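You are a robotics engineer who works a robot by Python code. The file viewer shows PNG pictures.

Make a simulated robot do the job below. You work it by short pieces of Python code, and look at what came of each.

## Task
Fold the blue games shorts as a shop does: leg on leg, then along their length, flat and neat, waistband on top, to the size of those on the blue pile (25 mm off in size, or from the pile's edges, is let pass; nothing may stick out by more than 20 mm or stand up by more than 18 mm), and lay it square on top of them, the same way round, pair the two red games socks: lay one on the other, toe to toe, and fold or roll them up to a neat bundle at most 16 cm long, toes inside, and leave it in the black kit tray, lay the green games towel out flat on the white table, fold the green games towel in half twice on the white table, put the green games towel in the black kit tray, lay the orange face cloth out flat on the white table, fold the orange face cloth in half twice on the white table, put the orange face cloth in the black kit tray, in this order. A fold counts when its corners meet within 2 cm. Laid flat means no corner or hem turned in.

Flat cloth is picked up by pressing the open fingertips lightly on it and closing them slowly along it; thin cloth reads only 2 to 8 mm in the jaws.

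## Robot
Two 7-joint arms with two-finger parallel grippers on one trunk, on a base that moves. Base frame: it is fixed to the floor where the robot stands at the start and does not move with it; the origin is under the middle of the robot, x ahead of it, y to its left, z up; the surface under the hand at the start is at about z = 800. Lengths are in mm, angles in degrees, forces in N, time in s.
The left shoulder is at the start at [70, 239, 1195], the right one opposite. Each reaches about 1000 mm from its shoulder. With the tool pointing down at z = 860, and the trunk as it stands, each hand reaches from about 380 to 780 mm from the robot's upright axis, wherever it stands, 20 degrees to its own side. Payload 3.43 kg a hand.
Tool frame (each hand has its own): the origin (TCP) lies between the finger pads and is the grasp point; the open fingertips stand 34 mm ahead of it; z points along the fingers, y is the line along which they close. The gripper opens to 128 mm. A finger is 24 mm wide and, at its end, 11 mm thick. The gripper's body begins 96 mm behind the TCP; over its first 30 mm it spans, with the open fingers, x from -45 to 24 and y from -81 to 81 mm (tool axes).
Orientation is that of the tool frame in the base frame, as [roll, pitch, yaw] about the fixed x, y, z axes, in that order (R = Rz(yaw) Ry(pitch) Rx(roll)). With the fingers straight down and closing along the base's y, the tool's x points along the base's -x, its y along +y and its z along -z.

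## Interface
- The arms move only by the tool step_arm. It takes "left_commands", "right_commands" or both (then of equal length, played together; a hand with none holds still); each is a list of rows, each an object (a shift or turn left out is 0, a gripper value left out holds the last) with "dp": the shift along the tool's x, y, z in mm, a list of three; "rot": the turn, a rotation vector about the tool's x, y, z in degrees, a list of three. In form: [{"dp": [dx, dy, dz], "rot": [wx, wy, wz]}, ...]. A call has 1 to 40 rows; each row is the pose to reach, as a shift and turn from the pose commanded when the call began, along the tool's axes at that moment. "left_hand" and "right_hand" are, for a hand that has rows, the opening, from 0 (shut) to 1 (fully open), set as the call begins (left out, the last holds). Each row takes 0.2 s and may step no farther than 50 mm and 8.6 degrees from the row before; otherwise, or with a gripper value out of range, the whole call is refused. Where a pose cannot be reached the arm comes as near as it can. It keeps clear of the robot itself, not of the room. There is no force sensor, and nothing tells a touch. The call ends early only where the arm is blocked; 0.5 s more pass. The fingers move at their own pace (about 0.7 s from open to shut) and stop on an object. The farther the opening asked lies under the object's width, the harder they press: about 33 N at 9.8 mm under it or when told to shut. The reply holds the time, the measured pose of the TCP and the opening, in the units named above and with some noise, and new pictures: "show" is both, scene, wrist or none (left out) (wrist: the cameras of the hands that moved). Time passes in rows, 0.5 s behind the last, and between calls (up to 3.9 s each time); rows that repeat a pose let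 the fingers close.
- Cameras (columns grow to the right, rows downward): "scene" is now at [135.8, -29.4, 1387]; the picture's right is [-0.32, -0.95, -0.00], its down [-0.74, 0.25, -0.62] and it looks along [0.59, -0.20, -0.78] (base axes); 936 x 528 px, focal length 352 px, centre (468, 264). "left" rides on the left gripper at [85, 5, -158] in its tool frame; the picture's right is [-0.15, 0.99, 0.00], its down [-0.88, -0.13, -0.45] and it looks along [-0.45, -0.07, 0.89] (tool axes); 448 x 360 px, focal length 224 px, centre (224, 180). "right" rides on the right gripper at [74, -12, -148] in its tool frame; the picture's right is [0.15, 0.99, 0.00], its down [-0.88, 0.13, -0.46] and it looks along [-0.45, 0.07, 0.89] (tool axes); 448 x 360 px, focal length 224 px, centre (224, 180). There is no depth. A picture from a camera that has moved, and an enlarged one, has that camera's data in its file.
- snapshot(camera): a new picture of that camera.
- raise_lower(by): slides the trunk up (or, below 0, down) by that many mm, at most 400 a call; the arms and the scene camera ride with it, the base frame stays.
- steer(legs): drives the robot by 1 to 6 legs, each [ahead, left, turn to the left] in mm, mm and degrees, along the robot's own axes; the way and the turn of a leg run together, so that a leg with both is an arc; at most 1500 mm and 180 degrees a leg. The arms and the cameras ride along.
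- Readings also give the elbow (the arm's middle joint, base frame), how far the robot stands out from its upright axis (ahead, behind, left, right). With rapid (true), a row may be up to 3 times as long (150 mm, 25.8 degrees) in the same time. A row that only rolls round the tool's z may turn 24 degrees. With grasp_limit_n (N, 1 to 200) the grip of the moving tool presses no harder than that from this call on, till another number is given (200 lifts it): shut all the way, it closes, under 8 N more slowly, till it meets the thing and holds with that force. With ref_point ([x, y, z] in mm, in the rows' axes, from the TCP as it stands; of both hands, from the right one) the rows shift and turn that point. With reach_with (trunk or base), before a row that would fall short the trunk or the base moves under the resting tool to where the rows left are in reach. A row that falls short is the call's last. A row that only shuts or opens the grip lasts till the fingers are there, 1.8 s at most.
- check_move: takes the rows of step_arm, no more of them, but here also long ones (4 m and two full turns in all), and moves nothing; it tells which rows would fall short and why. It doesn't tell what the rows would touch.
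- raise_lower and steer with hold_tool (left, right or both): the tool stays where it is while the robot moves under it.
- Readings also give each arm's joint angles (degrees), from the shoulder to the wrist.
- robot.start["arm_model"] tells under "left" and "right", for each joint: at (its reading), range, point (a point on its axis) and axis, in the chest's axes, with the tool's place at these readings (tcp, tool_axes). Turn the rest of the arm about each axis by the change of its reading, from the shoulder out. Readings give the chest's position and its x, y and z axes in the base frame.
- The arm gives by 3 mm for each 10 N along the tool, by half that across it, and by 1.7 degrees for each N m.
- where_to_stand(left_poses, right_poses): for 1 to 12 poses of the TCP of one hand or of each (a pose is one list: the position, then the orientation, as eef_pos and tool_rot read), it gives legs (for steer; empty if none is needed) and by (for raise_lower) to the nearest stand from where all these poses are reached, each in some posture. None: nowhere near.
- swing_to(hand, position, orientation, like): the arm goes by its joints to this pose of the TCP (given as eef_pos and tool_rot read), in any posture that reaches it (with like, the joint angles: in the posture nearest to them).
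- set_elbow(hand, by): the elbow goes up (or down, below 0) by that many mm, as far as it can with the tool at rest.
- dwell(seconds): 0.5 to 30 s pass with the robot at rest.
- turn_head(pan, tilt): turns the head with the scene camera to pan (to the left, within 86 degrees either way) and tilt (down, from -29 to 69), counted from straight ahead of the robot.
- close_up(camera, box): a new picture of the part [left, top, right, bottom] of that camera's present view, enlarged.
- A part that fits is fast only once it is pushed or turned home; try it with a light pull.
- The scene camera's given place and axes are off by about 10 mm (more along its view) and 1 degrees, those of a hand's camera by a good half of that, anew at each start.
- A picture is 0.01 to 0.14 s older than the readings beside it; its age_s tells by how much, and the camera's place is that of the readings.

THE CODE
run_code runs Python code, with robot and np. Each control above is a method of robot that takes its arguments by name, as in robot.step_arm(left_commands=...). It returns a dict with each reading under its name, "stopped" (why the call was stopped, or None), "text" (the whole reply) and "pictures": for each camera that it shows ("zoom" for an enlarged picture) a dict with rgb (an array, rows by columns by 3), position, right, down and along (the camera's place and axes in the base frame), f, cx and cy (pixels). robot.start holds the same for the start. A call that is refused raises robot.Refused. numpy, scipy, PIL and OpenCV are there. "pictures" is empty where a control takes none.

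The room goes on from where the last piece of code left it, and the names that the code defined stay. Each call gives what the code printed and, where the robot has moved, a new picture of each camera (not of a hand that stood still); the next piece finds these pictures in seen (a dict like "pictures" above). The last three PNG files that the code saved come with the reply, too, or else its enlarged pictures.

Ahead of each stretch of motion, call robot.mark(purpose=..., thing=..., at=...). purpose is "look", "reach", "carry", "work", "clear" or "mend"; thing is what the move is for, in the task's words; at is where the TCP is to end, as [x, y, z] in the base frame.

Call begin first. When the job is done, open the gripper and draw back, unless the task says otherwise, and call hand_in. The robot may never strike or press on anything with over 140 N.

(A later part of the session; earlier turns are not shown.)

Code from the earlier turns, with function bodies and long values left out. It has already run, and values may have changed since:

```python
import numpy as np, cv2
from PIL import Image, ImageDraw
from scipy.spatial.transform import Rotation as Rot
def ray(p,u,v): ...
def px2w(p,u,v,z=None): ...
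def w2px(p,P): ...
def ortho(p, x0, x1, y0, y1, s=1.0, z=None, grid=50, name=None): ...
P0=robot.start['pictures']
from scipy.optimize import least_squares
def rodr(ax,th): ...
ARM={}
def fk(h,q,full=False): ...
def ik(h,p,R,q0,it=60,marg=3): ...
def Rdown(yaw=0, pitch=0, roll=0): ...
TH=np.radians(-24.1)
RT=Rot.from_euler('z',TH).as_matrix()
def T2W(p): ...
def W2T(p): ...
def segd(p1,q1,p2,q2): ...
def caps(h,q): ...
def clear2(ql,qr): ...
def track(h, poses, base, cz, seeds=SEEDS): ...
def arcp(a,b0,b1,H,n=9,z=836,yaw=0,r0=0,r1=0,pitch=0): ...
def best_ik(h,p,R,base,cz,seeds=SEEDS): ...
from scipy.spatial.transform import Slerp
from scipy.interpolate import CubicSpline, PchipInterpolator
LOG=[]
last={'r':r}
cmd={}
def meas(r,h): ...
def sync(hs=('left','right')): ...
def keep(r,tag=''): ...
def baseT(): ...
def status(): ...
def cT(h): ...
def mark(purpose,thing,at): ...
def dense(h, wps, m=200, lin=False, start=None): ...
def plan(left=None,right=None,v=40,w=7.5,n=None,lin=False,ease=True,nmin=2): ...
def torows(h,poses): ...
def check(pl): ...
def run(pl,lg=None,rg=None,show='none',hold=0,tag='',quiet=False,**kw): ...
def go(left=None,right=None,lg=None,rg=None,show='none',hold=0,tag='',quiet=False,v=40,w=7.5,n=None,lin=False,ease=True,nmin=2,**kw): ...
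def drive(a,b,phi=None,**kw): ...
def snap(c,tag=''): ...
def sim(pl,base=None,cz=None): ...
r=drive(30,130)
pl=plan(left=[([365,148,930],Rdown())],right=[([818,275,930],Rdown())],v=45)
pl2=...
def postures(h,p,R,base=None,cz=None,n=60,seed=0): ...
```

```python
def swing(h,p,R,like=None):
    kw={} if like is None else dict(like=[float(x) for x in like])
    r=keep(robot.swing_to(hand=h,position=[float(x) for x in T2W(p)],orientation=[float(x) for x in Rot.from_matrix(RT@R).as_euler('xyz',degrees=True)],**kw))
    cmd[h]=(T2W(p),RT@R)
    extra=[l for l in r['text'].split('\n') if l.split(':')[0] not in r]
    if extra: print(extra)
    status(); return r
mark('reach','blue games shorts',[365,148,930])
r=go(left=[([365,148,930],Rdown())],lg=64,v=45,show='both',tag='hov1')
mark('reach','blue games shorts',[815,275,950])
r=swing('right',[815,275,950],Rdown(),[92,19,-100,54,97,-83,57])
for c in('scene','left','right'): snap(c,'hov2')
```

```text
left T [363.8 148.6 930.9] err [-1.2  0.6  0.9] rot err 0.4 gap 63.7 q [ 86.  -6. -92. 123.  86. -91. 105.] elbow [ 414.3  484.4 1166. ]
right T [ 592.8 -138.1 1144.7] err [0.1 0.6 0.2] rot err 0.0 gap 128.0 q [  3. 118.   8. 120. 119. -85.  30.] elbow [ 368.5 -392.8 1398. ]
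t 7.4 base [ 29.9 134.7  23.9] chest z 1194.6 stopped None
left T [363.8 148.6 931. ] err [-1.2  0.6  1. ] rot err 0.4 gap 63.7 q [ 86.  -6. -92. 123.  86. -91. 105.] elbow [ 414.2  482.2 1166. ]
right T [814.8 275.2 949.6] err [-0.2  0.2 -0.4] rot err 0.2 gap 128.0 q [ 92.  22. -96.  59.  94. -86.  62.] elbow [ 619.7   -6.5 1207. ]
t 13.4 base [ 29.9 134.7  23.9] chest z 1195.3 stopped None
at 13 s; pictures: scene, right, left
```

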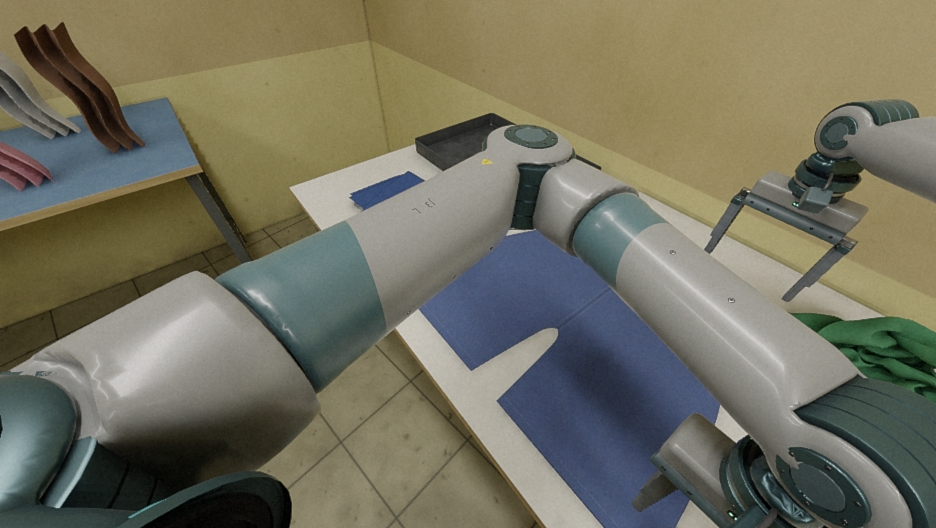

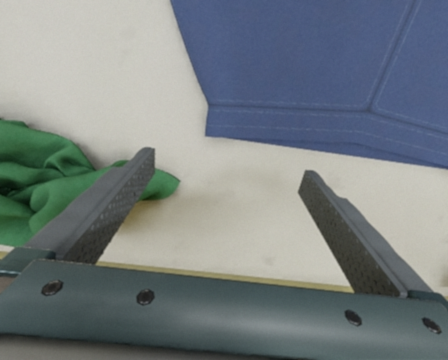

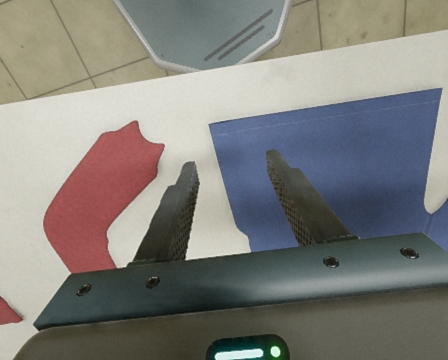

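```python
for i,L in enumerate(LOG):
    p=L['p']; s=f"{i} {L['cam']} {L['tag']} f={p['f']} c={p['cx']},{p['cy']} age={p['age_s']}"
    if L['cam']!='scene':
        t,R=meas(L['r'],L['cam']); s+=f" pos in tool {R.T@(p['position']-t)} along {np.round(R.T@p['along']*1000)} right {np.round(R.T@p['right']*1000)}"
    print(s)
rs=[L['p']['rgb'] for L in LOG if L['cam']=='right']; ls=[L['p']['rgb'] for L in LOG if L['cam']=='left']
Image.fromarray(np.vstack([np.hstack([rs[0],rs[-1],seen['right']['rgb']]),np.hstack([ls[0],ls[-2],ls[-1]])])).save('c.png')
```

```text
0 scene start f=352.5 c=468.0,264.0 age=0.077
1 right start f=223.7 c=224.0,180.0 age=0.096 pos in tool [  75.1  -11.7 -147.6] along [-452.   69.  889.] right [149. 989.  -1.]
2 left start f=223.7 c=224.0,180.0 age=0.101 pos in tool [  85.3    5.5 -158.2] along [-450.  -66.  891.] right [-144.  990.    1.]
3 scene pan28 f=352.5 c=468.0,264.0 age=0.086
4 scene drive f=352.5 c=468.0,264.0 age=0.098
5 scene hov1 f=352.5 c=468.0,264.0 age=0.079
6 left hov1 f=223.7 c=224.0,180.0 age=0.103 pos in tool [  85.8    5.2 -158.9] along [-449.  -65.  891.] right [-144.  990.   -1.]
7 scene hov2 f=352.5 c=468.0,264.0 age=0.099
8 left hov2 f=223.7 c=224.0,180.0 age=0.09 pos in tool [  85.9    5.3 -159. ] along [-449.  -65.  891.] right [-144.  990.   -1.]
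9 right hov2 f=223.7 c=224.0,180.0 age=0.085 pos in tool [  77.3  -16.6 -148.9] along [-450.   69.  890.] right [150. 989.  -1.]
at 13 s; pictures: c.png
```

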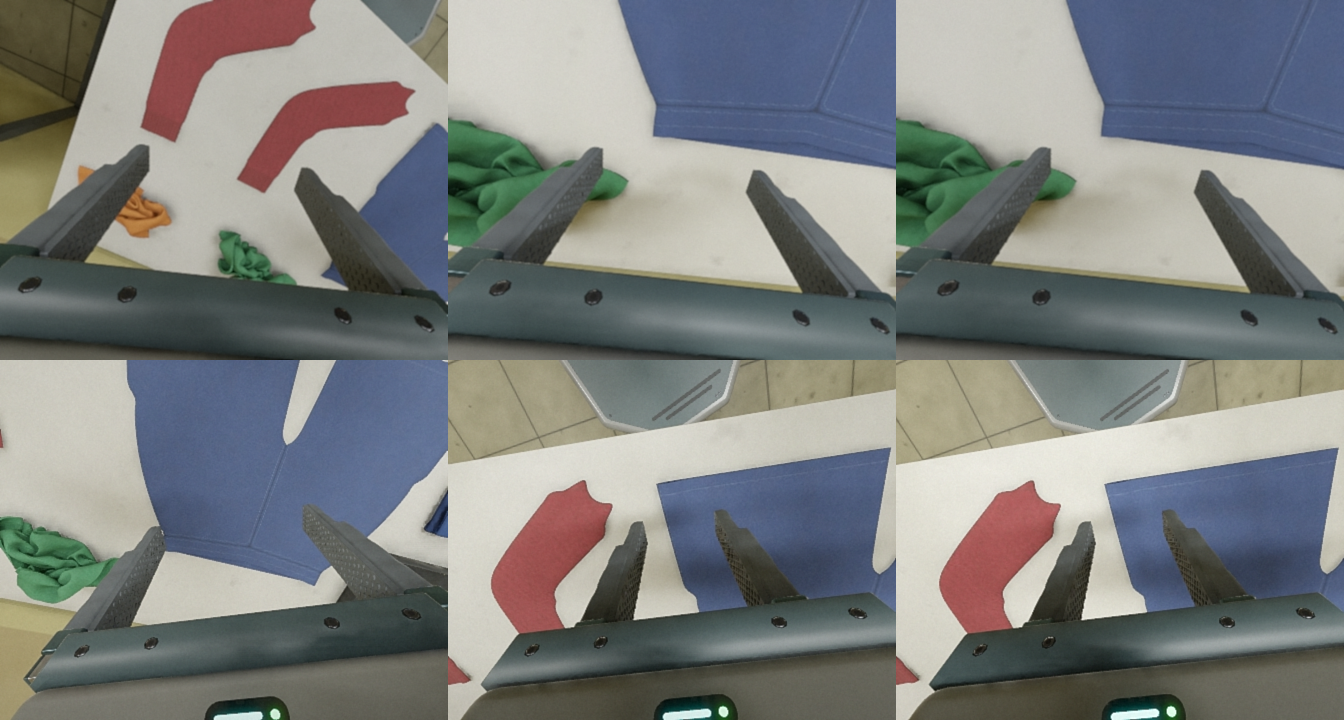

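```python
from scipy.ndimage import map_coordinates, gaussian_filter
from scipy.spatial import cKDTree
def cmask(rgb,col):
    a=gaussian_filter(rgb.astype(float),(0.7,0.7,0)); R,G,B=a[...,0],a[...,1],a[...,2]
    if col=='blue': return (B>R*1.3+4)&(B>G*1.18)
    if col=='red': return (R>G*1.55+5)&(R>B*1.5)&(G<B*1.3)
    if col=='green': return (G>R*1.35+4)&(G>B*1.15)
    if col=='orange': return (R>G*1.3)&(G>B*1.45)&(R>70)
def edges(rgb,col,minA=150):
    m=cmask(rgb,col).astype(np.uint8); a=rgb.astype(float)
    cs,_=cv2.findContours(m,cv2.RETR_EXTERNAL,cv2.CHAIN_APPROX_NONE); ms=gaussian_filter(m.astype(float),1.8); gy,gx=np.gradient(ms); out=[]
    ch=1 if col in('red','blue') else (0 if col=='green' else 2)
    for c in cs:
        if cv2.contourArea(c)<minA: continue
        c=c[:,0,:]; ok=(c[:,0]>5)&(c[:,1]>5)&(c[:,0]<m.shape[1]-6)&(c[:,1]<m.shape[0]-6); c=c[ok]
        if len(c)==0: continue
        n=-np.stack([gx[c[:,1],c[:,0]],gy[c[:,1],c[:,0]]],-1); n/=np.linalg.norm(n,axis=1)[:,None]+1e-9
        ts=np.linspace(-3,4,29); P=c[:,None,:]+ts[None,:,None]*n[:,None,:]
        V=np.stack([map_coordinates(a[...,k],[P[...,1],P[...,0]],order=1) for k in range(3)],-1)
        o=V[:,-3:].mean(1); i_=V[:,:3].mean(1)
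        good=(o.min(1)>135)&(o.max(1)-o.min(1)<30)&(o[:,ch]-i_[:,ch]>45)
        for k in np.where(good)[0]:
            v=V[k,:,ch]-(o[k,ch]+i_[k,ch])/2; j=np.where((v[:-1]<0)&(v[1:]>=0))[0]
            if len(j)==1: j=j[0]; out.append(c[k]+n[k]*(ts[j]+0.25*(-v[j])/(v[j+1]-v[j]))+0.5)
    return np.array(out).reshape(-1,2)
CAL={c:np.zeros(6) for c in('scene','left','right')}
def corr(p,cam,cal=None):
    x=(CAL if cal is None else cal)[cam]
    M=np.stack([p['right'],p['down'],p['along']],1); M=Rot.from_matrix(M).as_matrix()
    M2=M@Rot.from_rotvec(np.radians(x[3:])).as_matrix()
    q=dict(p); q['position']=RT.T@(np.array(p['position'])+M@x[:3]); M2=RT.T@M2
    q['right'],q['down'],q['along']=M2.T; return q      # in the table frame
def bp(q,uv,z):
    uv=np.asarray(uv,float); d=q['along']+q['right']*((uv[...,0:1]-q['cx'])/q['f'])+q['down']*((uv[...,1:2]-q['cy'])/q['f'])
    return q['position']+d*((z-q['position'][2])/d[...,2:3])
extra=[dict(cam='left',p=None)]
V=[]
for i in (0,1,2,3,4,5,6,9):
    L=LOG[i]; e=np.vstack([edges(L['p']['rgb'],'blue'),edges(L['p']['rgb'],'red')])
    P=bp(corr(L['p'],L['cam']),e,800); k=(P[:,1]<795)&(P[:,0]<900)&(P[:,0]>280)&~((P[:,1]>770)&(P[:,0]>480))
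    V.append((L['cam'],L['p'],e[k])); print(i,L['cam'],k.sum())
def unpack(x): return dict(scene=x[0:6],left=x[6:12],right=x[12:18]),x[18]
def fitcal(V,x0,zs=8,z0=800,its=(40,25,15,8,5,4,4)):
    x=x0.copy()
    for gate in its:
        cal,z=unpack(x); PP=[bp(corr(p,c,cal),e,z)[:,:2] for c,p,e in V]; pairs=[]
        for j in range(len(V)):
            tr=cKDTree(PP[j]); _,nb=tr.query(PP[j],k=7); D=PP[j][nb]-PP[j][nb].mean(1,keepdims=True)
            w_,vv=np.linalg.eigh(np.einsum('nki,nkj->nij',D,D)); N=vv[:,:,0]
            for i in range(len(V)):
                if i==j: continue
                ii=np.arange(0,len(PP[i]),4); d,jj=tr.query(PP[i][ii]); dv=PP[i][ii]-PP[j][jj]
                tang=np.abs(dv[:,0]*N[jj,1]-dv[:,1]*N[jj,0]); k=(d<gate)&(tang<max(3,gate/3))
                if k.sum()>5: pairs.append((i,j,ii[k],jj[k],N[jj[k]]))
        def res(x):
            cal,z=unpack(x); PP=[bp(corr(p,c,cal),e,z)[:,:2] for c,p,e in V]
            r=[((PP[i][ii]-PP[j][jj])*N).sum(1)/6 for i,j,ii,jj,N in pairs]
            return np.concatenate(r+[x[:18]/np.array([7,7,10,.7,.7,.7]+[4,4,5,.45,.45,.45]*2),[(z-z0)/zs]])
        s=least_squares(res,x,loss='soft_l1'); x=s.x; print(gate,len(s.fun),'rms %.2f'%(6*np.sqrt(np.mean(s.fun[:-19]**2))),'z %.1f'%x[18])
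    print(np.round(x[:18].reshape(3,6),2).tolist()); return x
xc=fitcal(V,np.r_[np.zeros(18),800.])
def plotV(V,x,name='c.png'):
    cal,z=unpack(x); im=np.full((800,1500,3),255,np.uint8)
    for (c,p,e) in V:
        P=bp(corr(p,c,cal),e,z)
        for a,b,_ in P: cv2.circle(im,(int((900-b)*1.05),int((950-a)*1.05)),1,dict(scene=(0,0,0),left=(255,0,0),right=(0,160,0))[c],-1)
    Image.fromarray(im).save(name)
plotV(V,xc)
```

```text
0 scene 1866
1 right 853
2 left 576
3 scene 1170
4 scene 907
5 scene 381
6 left 843
9 right 364
40 5571 rms 2.56 z 803.4
25 5469 rms 0.94 z 803.1
15 5416 rms 0.92 z 803.0
8 5378 rms 0.89 z 803.0
5 5340 rms 0.70 z 802.8
4 5319 rms 0.64 z 802.6
4 5317 rms 0.64 z 802.6
[[0.77, -1.94, 14.9, -0.43, -0.06, -0.25], [-3.31, 3.85, 2.71, 0.53, 0.26, 0.33], [0.15, -1.58, 0.73, 0.41, -0.54, -0.3]]
at 13 s; pictures: c.png
```

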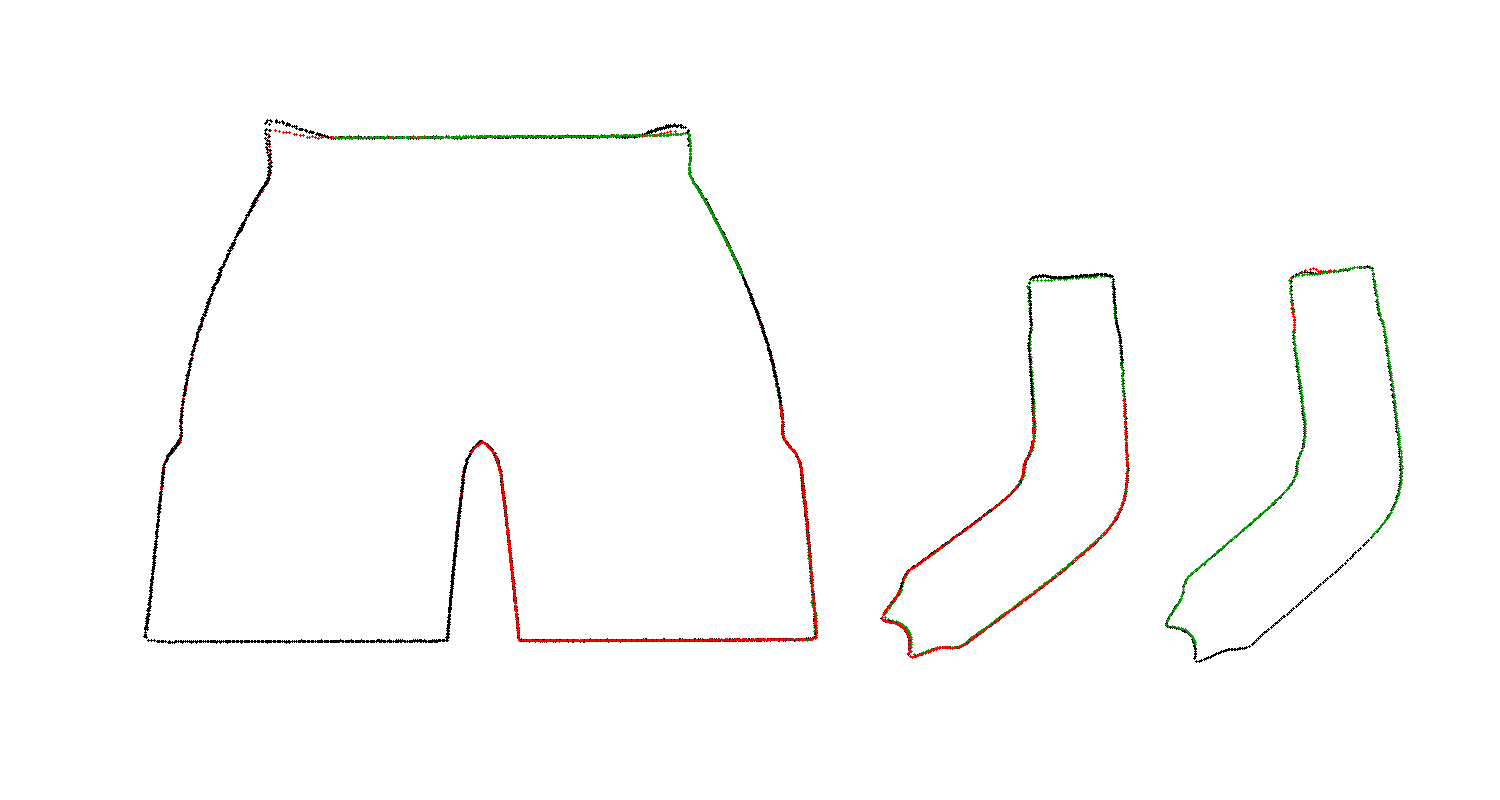

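```python
CAL,_=unpack(xc)
def oT(p,cam,a0,a1,b0,b1,s=1.5,z=802,grid=50,name=None,gain=1.0):
    q=corr(p,cam); q['rgb']=np.clip(p['rgb'].astype(float)*gain,0,255).astype(np.uint8)
    return ortho(q,a0,a1,b0,b1,s=s,z=z,grid=grid,name=name)
def crop(p,box,k,name=None,gain=1.0,step=20):
    im=Image.fromarray(np.clip(p['rgb'].astype(float)*gain,0,255).astype(np.uint8)).crop(box).resize(((box[2]-box[0])*k,(box[3]-box[1])*k),Image.BICUBIC); d=ImageDraw.Draw(im)
    for u in range(-(-box[0]//step)*step,box[2],step): d.line([((u-box[0])*k,0),((u-box[0])*k,8)],fill=(255,0,255)); d.text(((u-box[0])*k+2,8),str(u),fill=(255,0,255))
    for v in range(-(-box[1]//step)*step,box[3],step): d.line([(0,(v-box[1])*k),(8,(v-box[1])*k)],fill=(255,0,255)); d.text((10,(v-box[1])*k-5),str(v),fill=(255,0,255))
    if name: im.save(name)
    return np.array(im)
def zoom(cam,box,tag='zoom'):
    r=robot.close_up(camera=cam,box=[int(x) for x in box]); p=r['pictures']['zoom']; LOG.append(dict(cam=cam,p=p,r=None,tag=tag)); return p
z=zoom('scene',[330,150,450,230]); print({k:v for k,v in z.items() if k!='rgb'},z['rgb'].shape)
Image.fromarray(np.clip(z['rgb']*1.4,0,255).astype(np.uint8)).save('z.png')
crop(LOG[4]['p'],(340,160,500,280),7,'c.png',1.4)
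ims=[oT(LOG[i]['p'],'scene',280,700,750,1200,s=1.1,z=825,gain=1.4) for i in (0,4,7)]
Image.fromarray(np.hstack(ims)).save('o.png')
```

```text
{'position': array([ 221.2,  149.9, 1397.6]), 'right': array([ 0.5, -0.9, -0. ]), 'down': array([-0.6, -0.3, -0.7]), 'along': array([ 0.6,  0.3, -0.7]), 'f': 2326.8, 'cx': 982.8, 'cy': 752.4, 'age_s': 0.099} (528, 936, 3)
at 13 s; pictures: z.png, c.png, o.png
```

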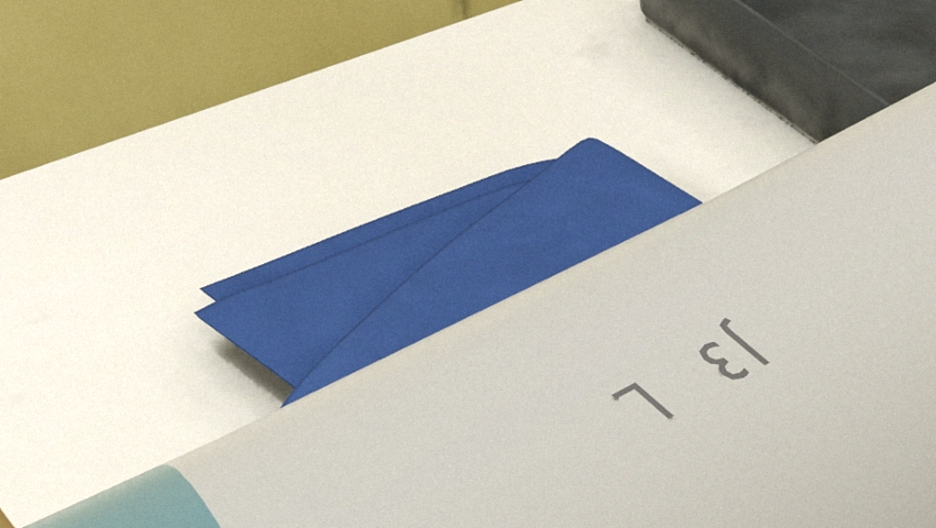

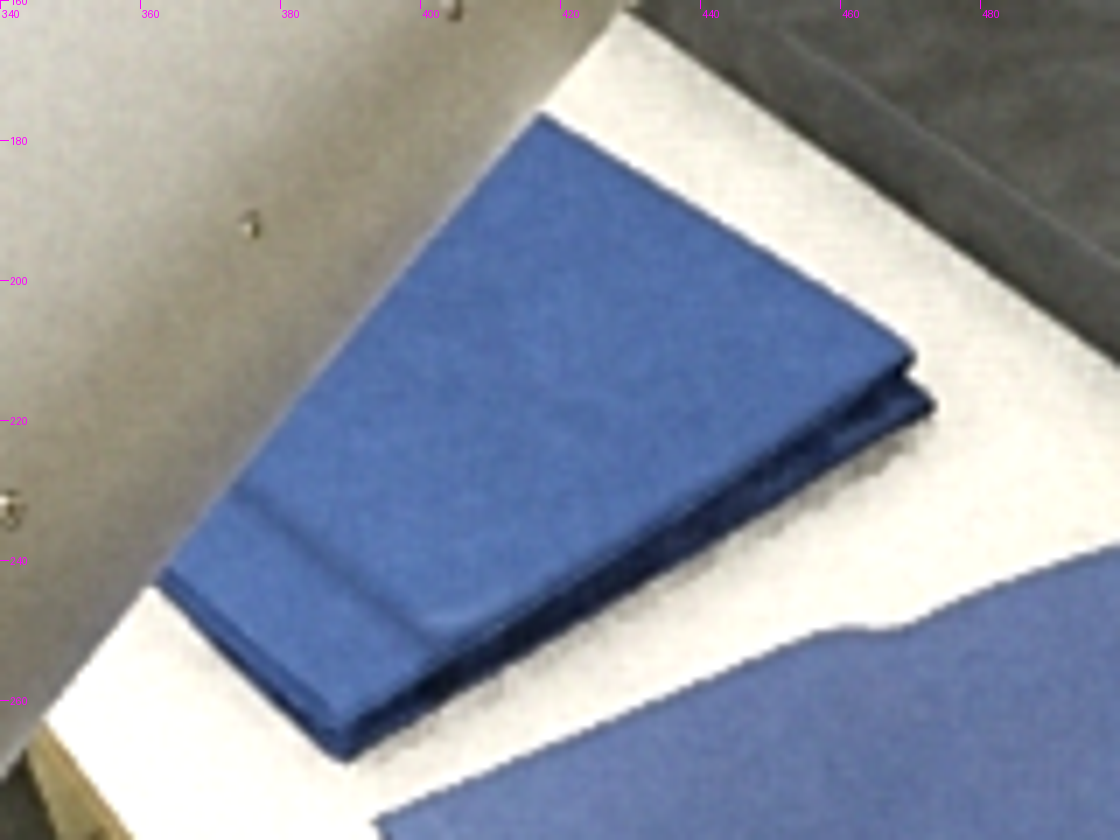

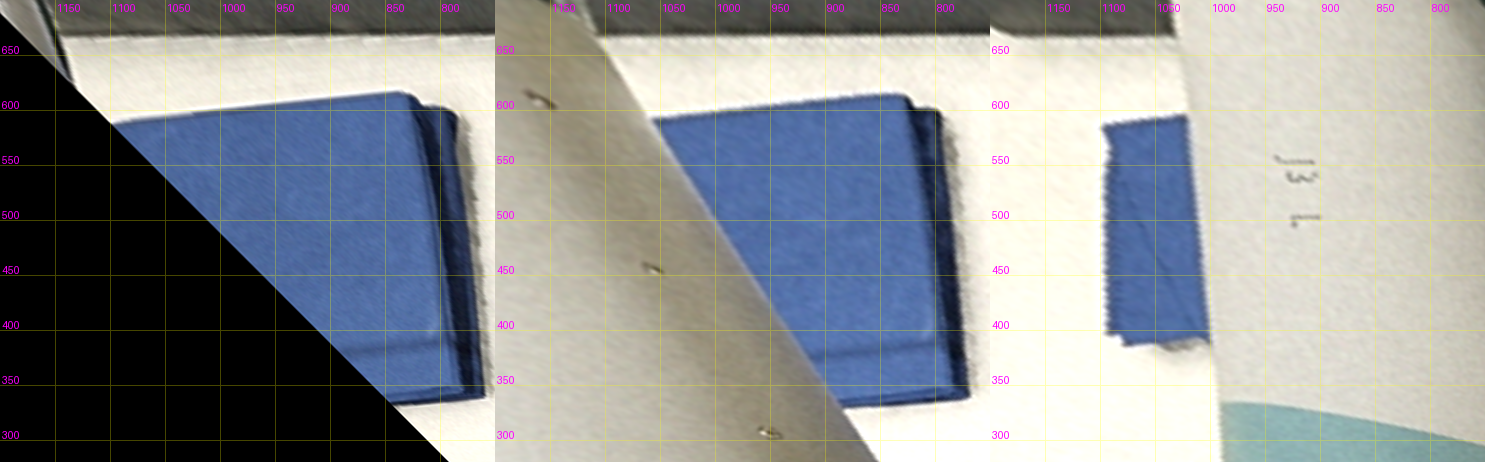

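```python
mark('reach','blue games shorts',[362,143,833])
keep(robot.turn_head(pan=4,tilt=56),'head')
r=go(left=[([363,143,870],Rdown(),0.6),([363,143,838],Rdown(),1)],right=[([800,262,872],Rdown(),0.6),([800,262,838],Rdown(),1)],lg=56,rg=56,v=25,show='both',tag='down')
```

```text
left T [361.5 143.7 838.7] err [-1.5  0.7  0.7] rot err 0.2 gap 55.6 q [  78.   -6. -102.  120.   74.  -87.  104.] elbow [ 406.4  477.6 1104. ]
right T [799.6 262.2 838.8] err [-0.4  0.2  0.8] rot err 0.3 gap 56.4 q [ 84.  23. -98.  62.  89. -78.  64.] elbow [ 619.2  -19.9 1147. ]
t 16.7 base [ 30.  134.6  23.9] chest z 1196.6 stopped None
at 17 s; pictures: scene, right, left
```

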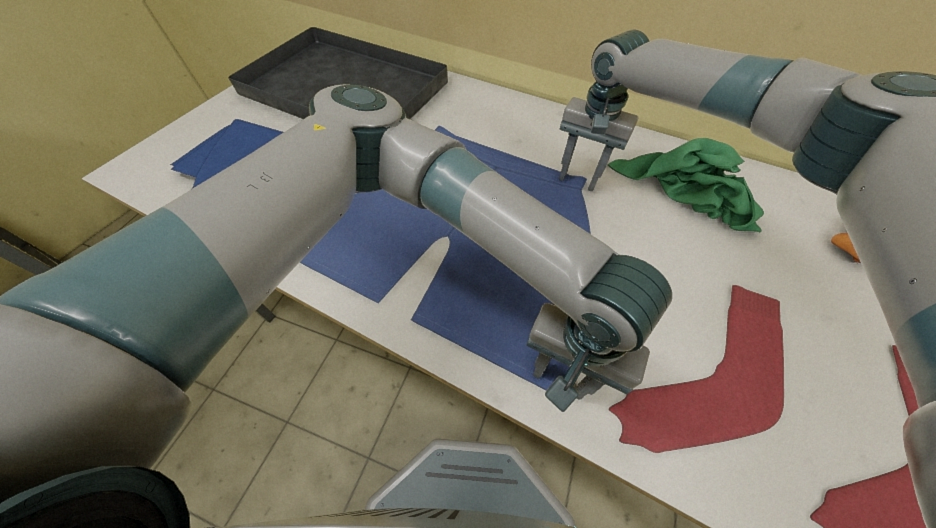

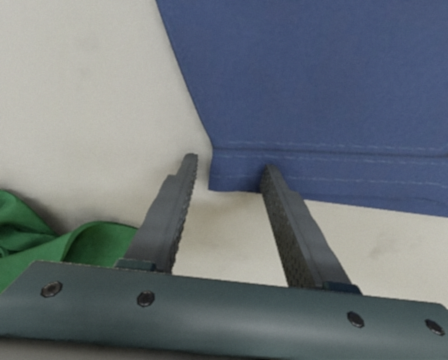

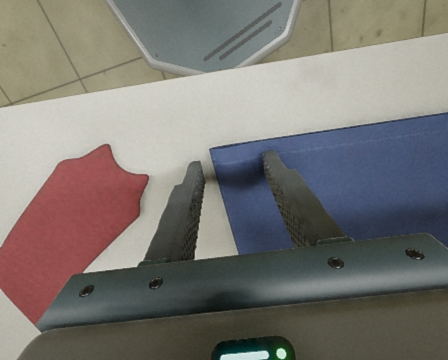

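```python
r=go(left=[([363,143,832],None)],right=[([800,262,832],None)],n=2,tag='press')
zl=zoom('left',[160,110,320,230]); zr=zoom('right',[160,110,320,230])
Image.fromarray(np.hstack([zl['rgb'],zr['rgb']])).save('z.png')
```

```text
left T [361.5 143.7 836. ] err [-1.5  0.7  4. ] rot err 0.2 gap 55.6 q [  78.   -6. -102.  120.   74.  -87.  104.] elbow [ 405.5  477.2 1102. ]
right T [799.6 262.2 837.5] err [-0.4  0.2  5.5] rot err 0.6 gap 56.2 q [ 83.  23. -97.  62.  89. -78.  63.] elbow [ 618.2  -20.3 1145. ]
t 17.4 base [ 30.  134.6  23.9] chest z 1197.0 stopped None
at 17 s; pictures: scene, z.png
```

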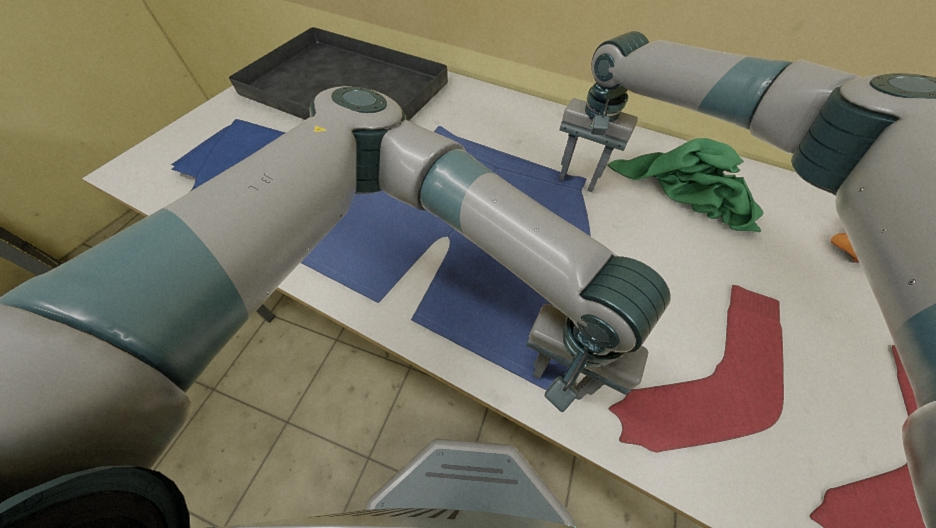

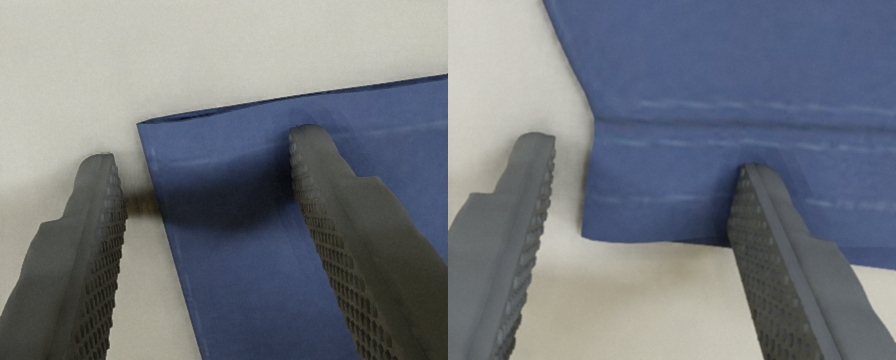

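```python
ims=[]
def zz(hs=('left','right'),box=[160,110,320,230]): return np.hstack([zoom(h,box)['rgb'] for h in hs])
mark('work','blue games shorts',[363,143,834])
r=go(left=[([363,143,833.5],None)],right=[([800,262,834],None)],n=1,lg=36,rg=36,grasp_limit_n=40)
ims.append(zz())
Image.fromarray(np.vstack(ims)).save('z.png')
```

```text
left T [361.8 144.3 835.9] err [-1.2  1.3  2.4] rot err 0.4 gap 35.9 q [  78.   -6. -102.  120.   74.  -87.  104.] elbow [ 406.3  475.3 1103. ]
right T [799.7 264.4 837.8] err [-0.3  2.4  3.8] rot err 0.5 gap 36.5 q [ 83.  23. -97.  62.  89. -78.  63.] elbow [ 618.3  -18.1 1145. ]
t 18.2 base [ 30.  134.7  23.9] chest z 1196.6 stopped None
at 18 s; pictures: scene, right, left, z.png
```

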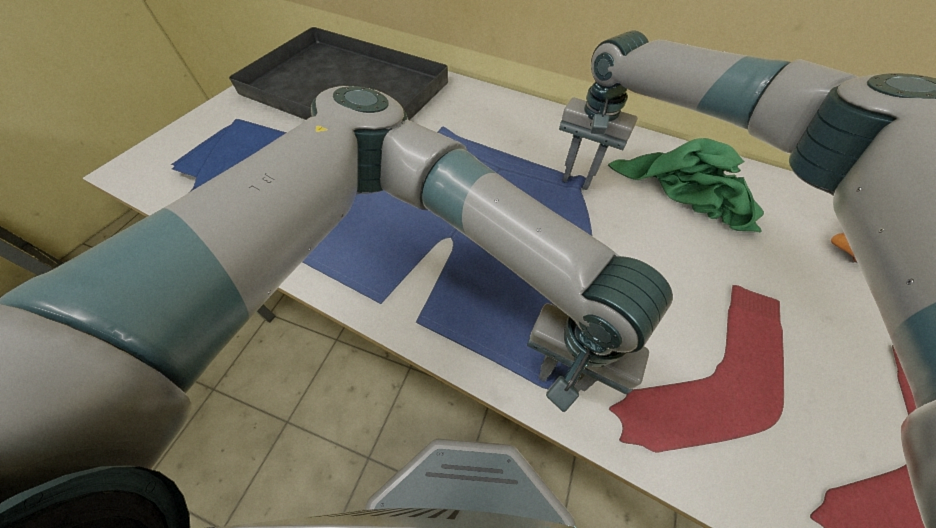

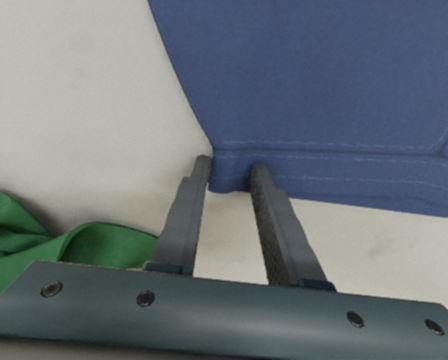

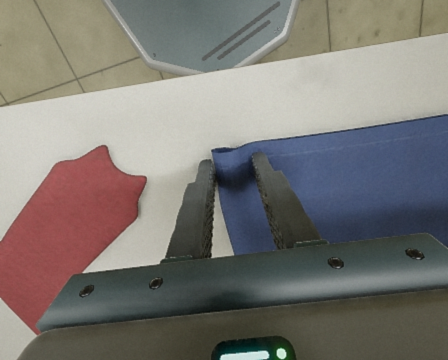

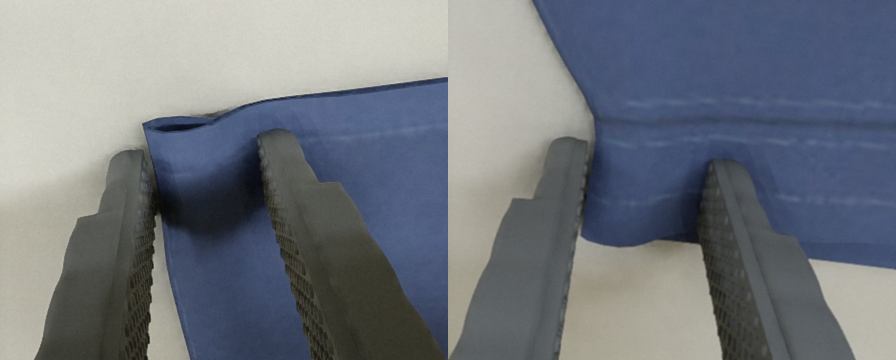

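```python
r=go(left=[([363,146,834],None)],right=[([800,265,835],None)],n=3,lg=0,rg=0,grasp_limit_n=40)
Image.fromarray(zz()).save('z.png')
```

```text
left T [362.  146.1 838. ] err [-1.   0.1  4. ] rot err 0.2 gap 10.3 q [  78.   -6. -102.  120.   74.  -87.  104.] elbow [ 405.6  479.4 1104. ]
right T [799.4 265.7 838.3] err [-0.6  0.7  3.3] rot err 0.3 gap 4.6 q [ 83.  23. -97.  61.  89. -78.  63.] elbow [ 618.  -15. 1145.]
t 19.7 base [ 30.  134.6  23.9] chest z 1196.6 stopped None
at 20 s; pictures: scene, right, left, z.png
```

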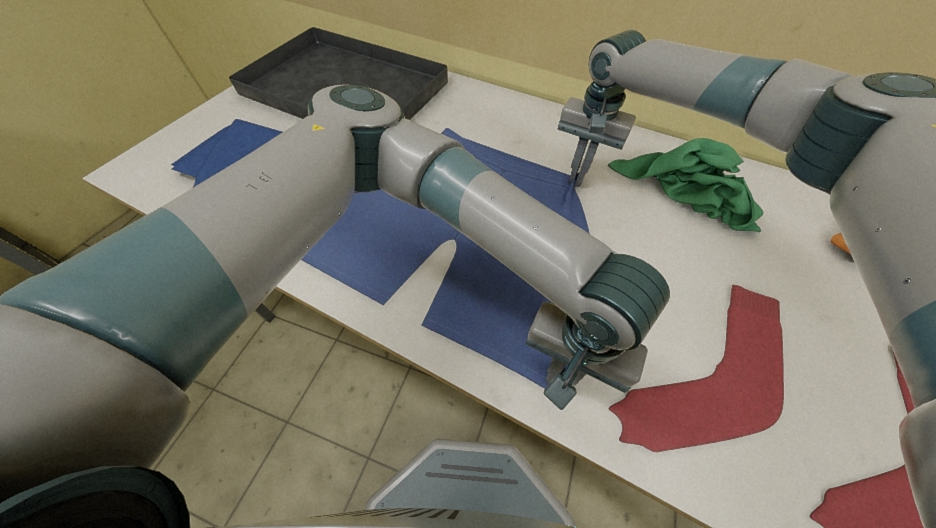

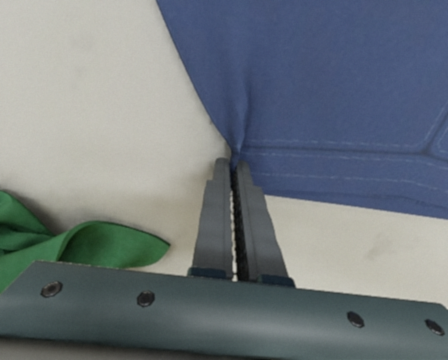

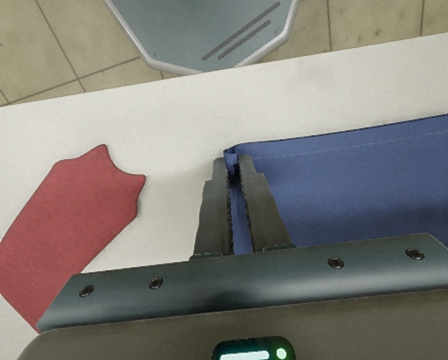

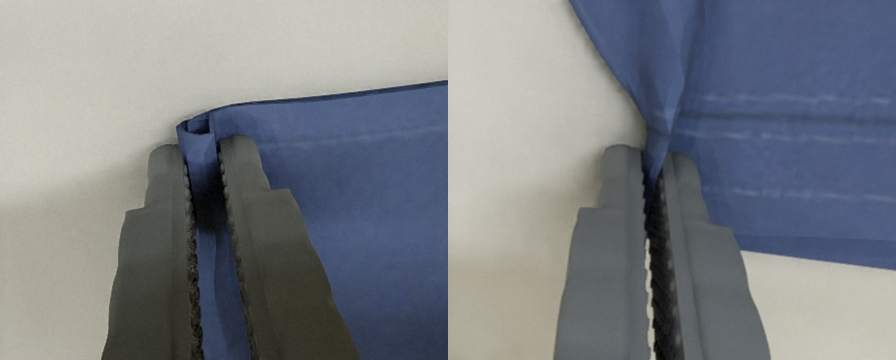

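```python
def plotE(items,a0,a1,b0,b1,s=1.5,name='c.png',base=None):
    im=np.full((int((a1-a0)*s),int((b1-b0)*s),3),255,np.uint8) if base is None else base.copy()
    if base is None:
        for a in range(-(-a0//50)*50,a1,50): cv2.line(im,(0,int((a1-a)*s)),(im.shape[1],int((a1-a)*s)),(220,220,220)); cv2.putText(im,str(a),(0,int((a1-a)*s)-2),0,0.35,(200,0,200))
        for b in range(-(-b0//50)*50,b1,50): cv2.line(im,(int((b1-b)*s),0),(int((b1-b)*s),im.shape[0]),(220,220,220)); cv2.putText(im,str(b),(int((b1-b)*s)+2,10),0,0.35,(200,0,200))
    for P,c in items:
        for p in P: cv2.circle(im,(int((b1-p[1])*s),int((a1-p[0])*s)),1,c,-1)
    if name: Image.fromarray(im).save(name)
    return im
def E(p,cam,col,z=802.5): return bp(corr(p,cam),edges(p['rgb'],col),z)
SH0=E(P0['scene'],'scene','blue')
now=E(seen['scene'],'scene','blue'); nl=E(seen['left'],'left','blue'); nr=E(seen['right'],'right','blue')
plotE([(SH0,(170,170,170)),(now,(0,0,0)),(nl,(255,0,0)),(nr,(0,160,0))],280,880,50,850);
```

```text
at 20 s; pictures: c.png
```

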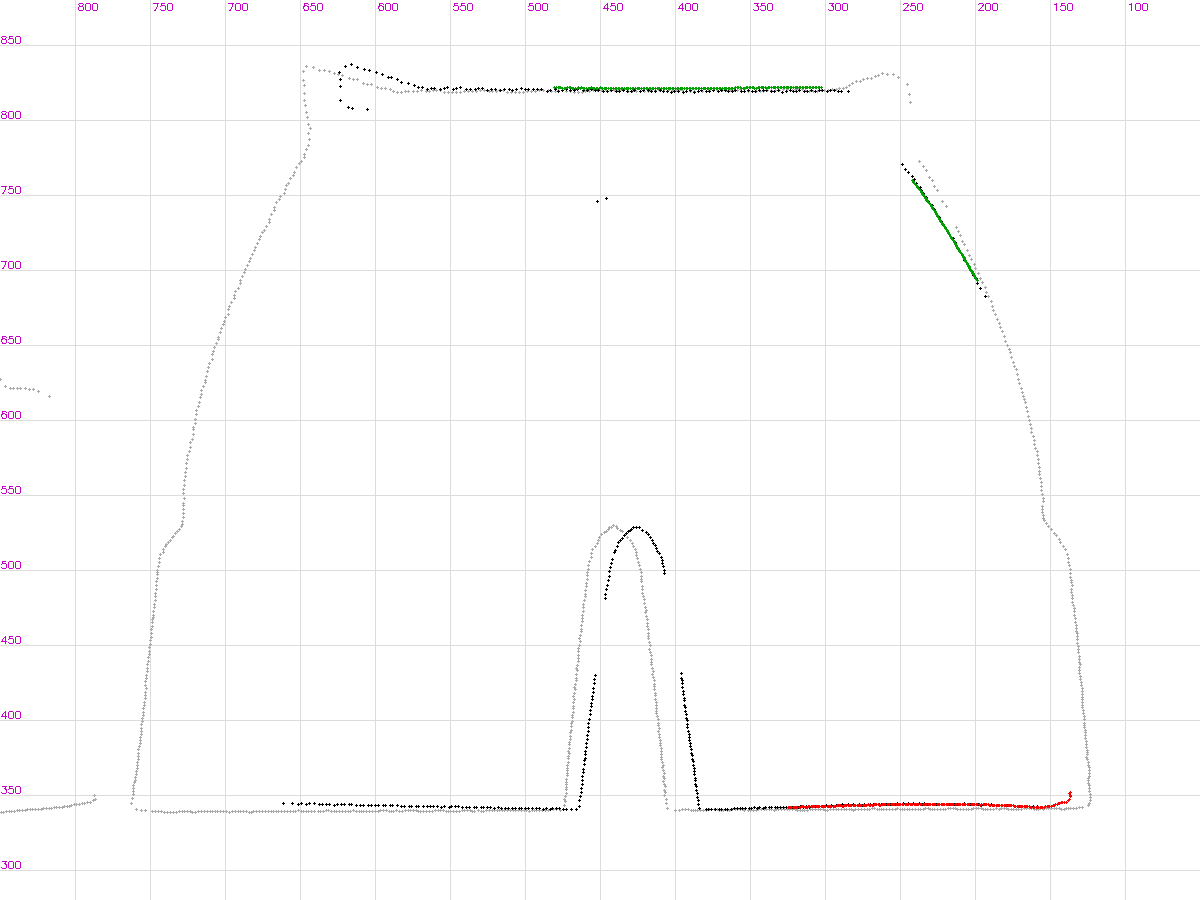

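```python
def tip(p,R,*ph): return (np.array(p,float)-34*R[:,2],R)+tuple(ph)
pl=plan(left=[tip([363,170,850],Rdown(),0.3),tip([361,276,980],Rdown(),1)],right=[tip([800,277,832],Rdown(),0.3),tip([801,324,905],Rdown(),1)],v=28)
print(len(pl['left'])); sim(pl); c=check(pl)
if 'short' not in c['text']:
    mark('work','blue games shorts',pl['left'][-1][0])
    r=run(pl,lg=0,rg=0,show='both',tag='lift1')
```

```text
12
left ik err 0.5 q end [ 94.  13. -84. 131.  97. -93.  94.]
right ik err 0.3 q end [ 90.  14. -95.  50.  93. -86.  60.]
clear [82.5 66.5]
every row is in reach
left T [ 359.5  277.5 1014.9] err [-1.5  1.5  0.9] rot err 0.1 gap 4.1 q [ 94.  13. -83. 133.  98. -93.  96.] elbow [ 357.7  613.5 1231. ]
right T [800.5 324.6 939.5] err [-0.5  0.6  0.5] rot err 0.3 gap 4.6 q [ 90.  16. -94.  54.  93. -86.  62.] elbow [ 612.7   38.5 1198. ]
t 22.9 base [ 30.  134.6  23.9] chest z 1197.9 stopped None
at 23 s; pictures: scene, right, left
```

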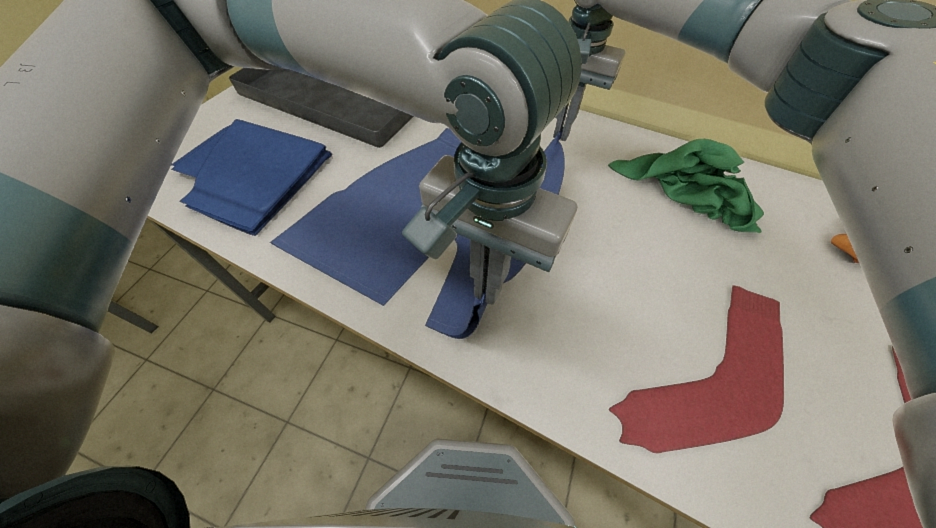

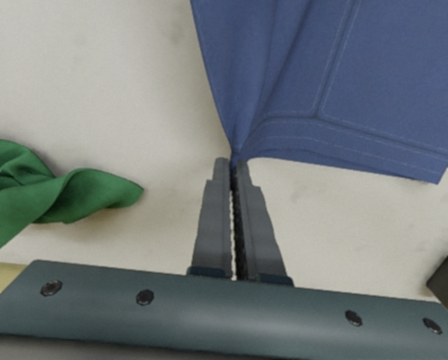

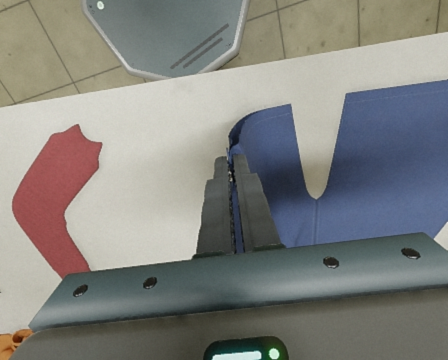

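```python
ZP1=zoom('scene',[160,110,345,245],'pile1'); Image.fromarray(np.clip(ZP1['rgb']*1.4,0,255).astype(np.uint8)).save('z.png')
oT(ZP1,'scene',300,650,740,1140,s=2.2,z=825,gain=1.5,name='o.png')
mark('work','blue games shorts',[360,477,1015])
r=drive(30,335)
```

```text
left T [ 357.5  480.6 1014.5] err [0. 0. 0.] rot err 0.0 gap 4.1 q [ 94.  13. -83. 133.  98. -93.  96.] elbow [ 354.2  814.7 1231. ]
right T [798.8 528.5 938.2] err [0. 0. 0.] rot err 0.0 gap 4.6 q [ 90.  15. -95.  54.  93. -86.  62.] elbow [ 611.2  242.7 1197. ]
t 25.0 base [ 29.8 336.2  24.3] chest z 1197.9 stopped None
at 25 s; pictures: scene, right, left, z.png, o.png
```

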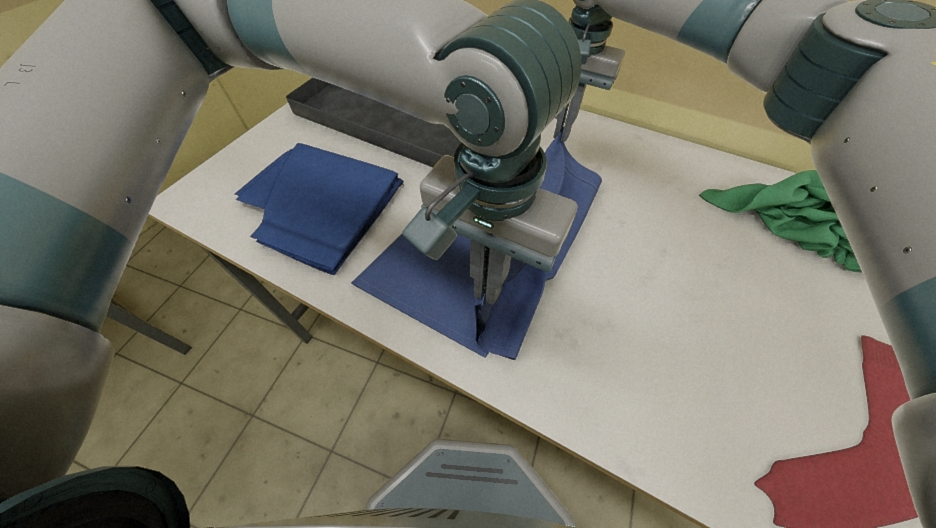

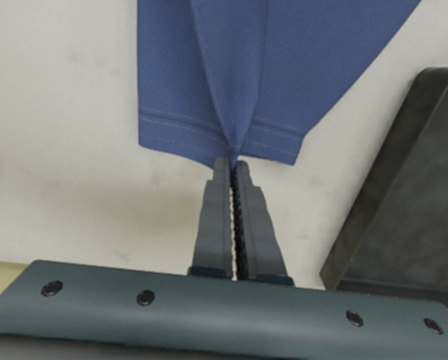

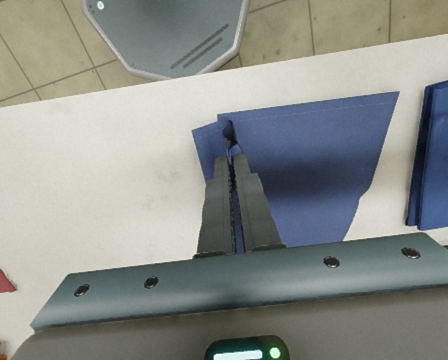

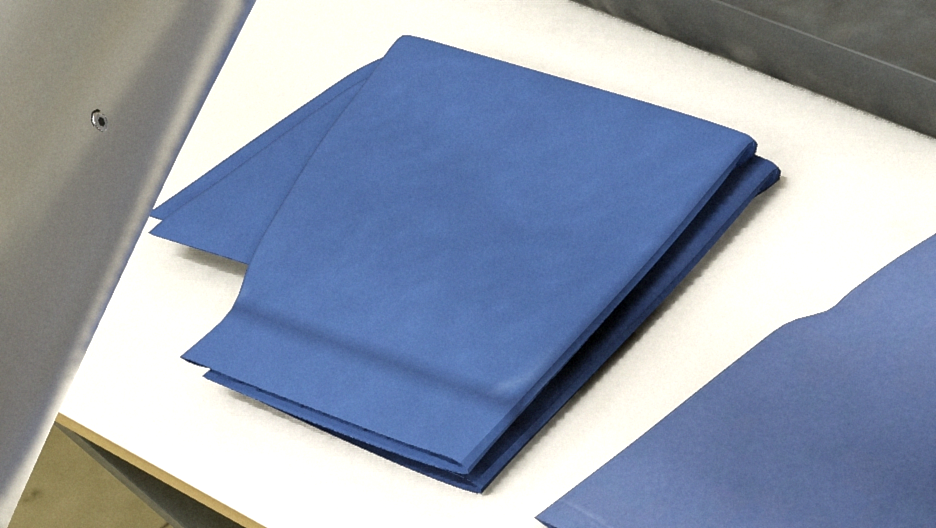

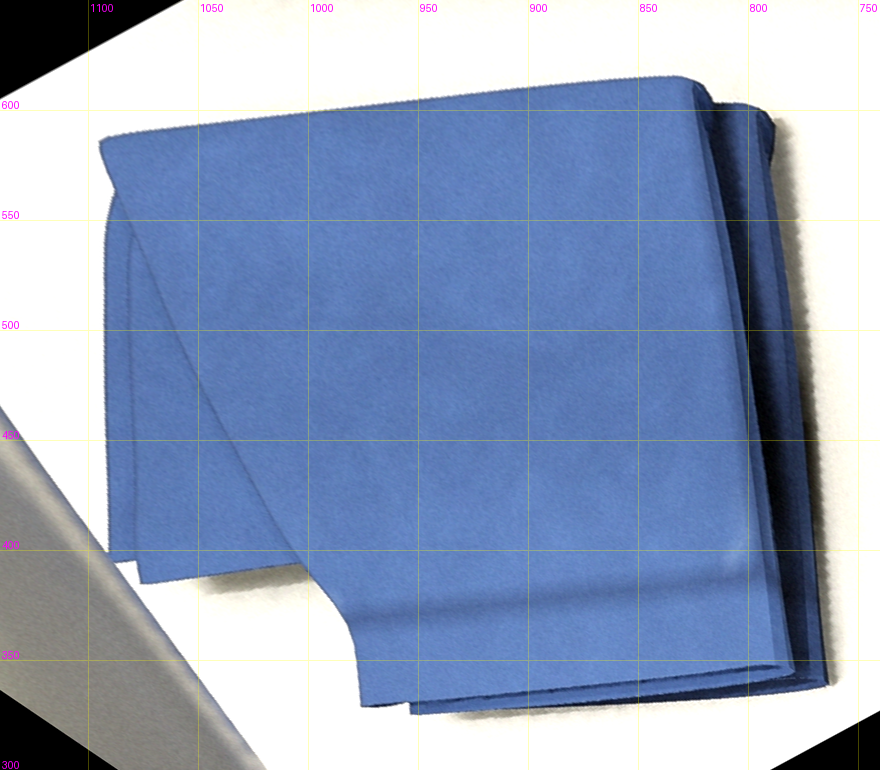

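```python
ZP2=zoom('scene',[225,135,410,280],'pile2')
mark('work','blue games shorts',[358,610,1015])
r=drive(32,466,hold_tool='right')
for c in('left','right'): snap(c,'mid')
ZP3=zoom('scene',[270,150,470,320],'pile3')
```

```text
left T [ 361.2  609.3 1014.4] err [0. 0. 0.] rot err 0.0 gap 4.1 q [ 94.  13. -83. 133.  98. -93.  96.] elbow [ 357.2  945.2 1231. ]
right T [799.4 527.4 938.2] err [0. 0. 0.] rot err 0.0 gap 4.6 q [ 91.  34. -95.  75.  92. -86.  65.] elbow [ 623.   235.9 1201. ]
t 28.6 base [ 33.  462.7  24.4] chest z 1198.8 stopped None
at 29 s; pictures: scene, left, 037_zoom.png, 041_zoom.png
```

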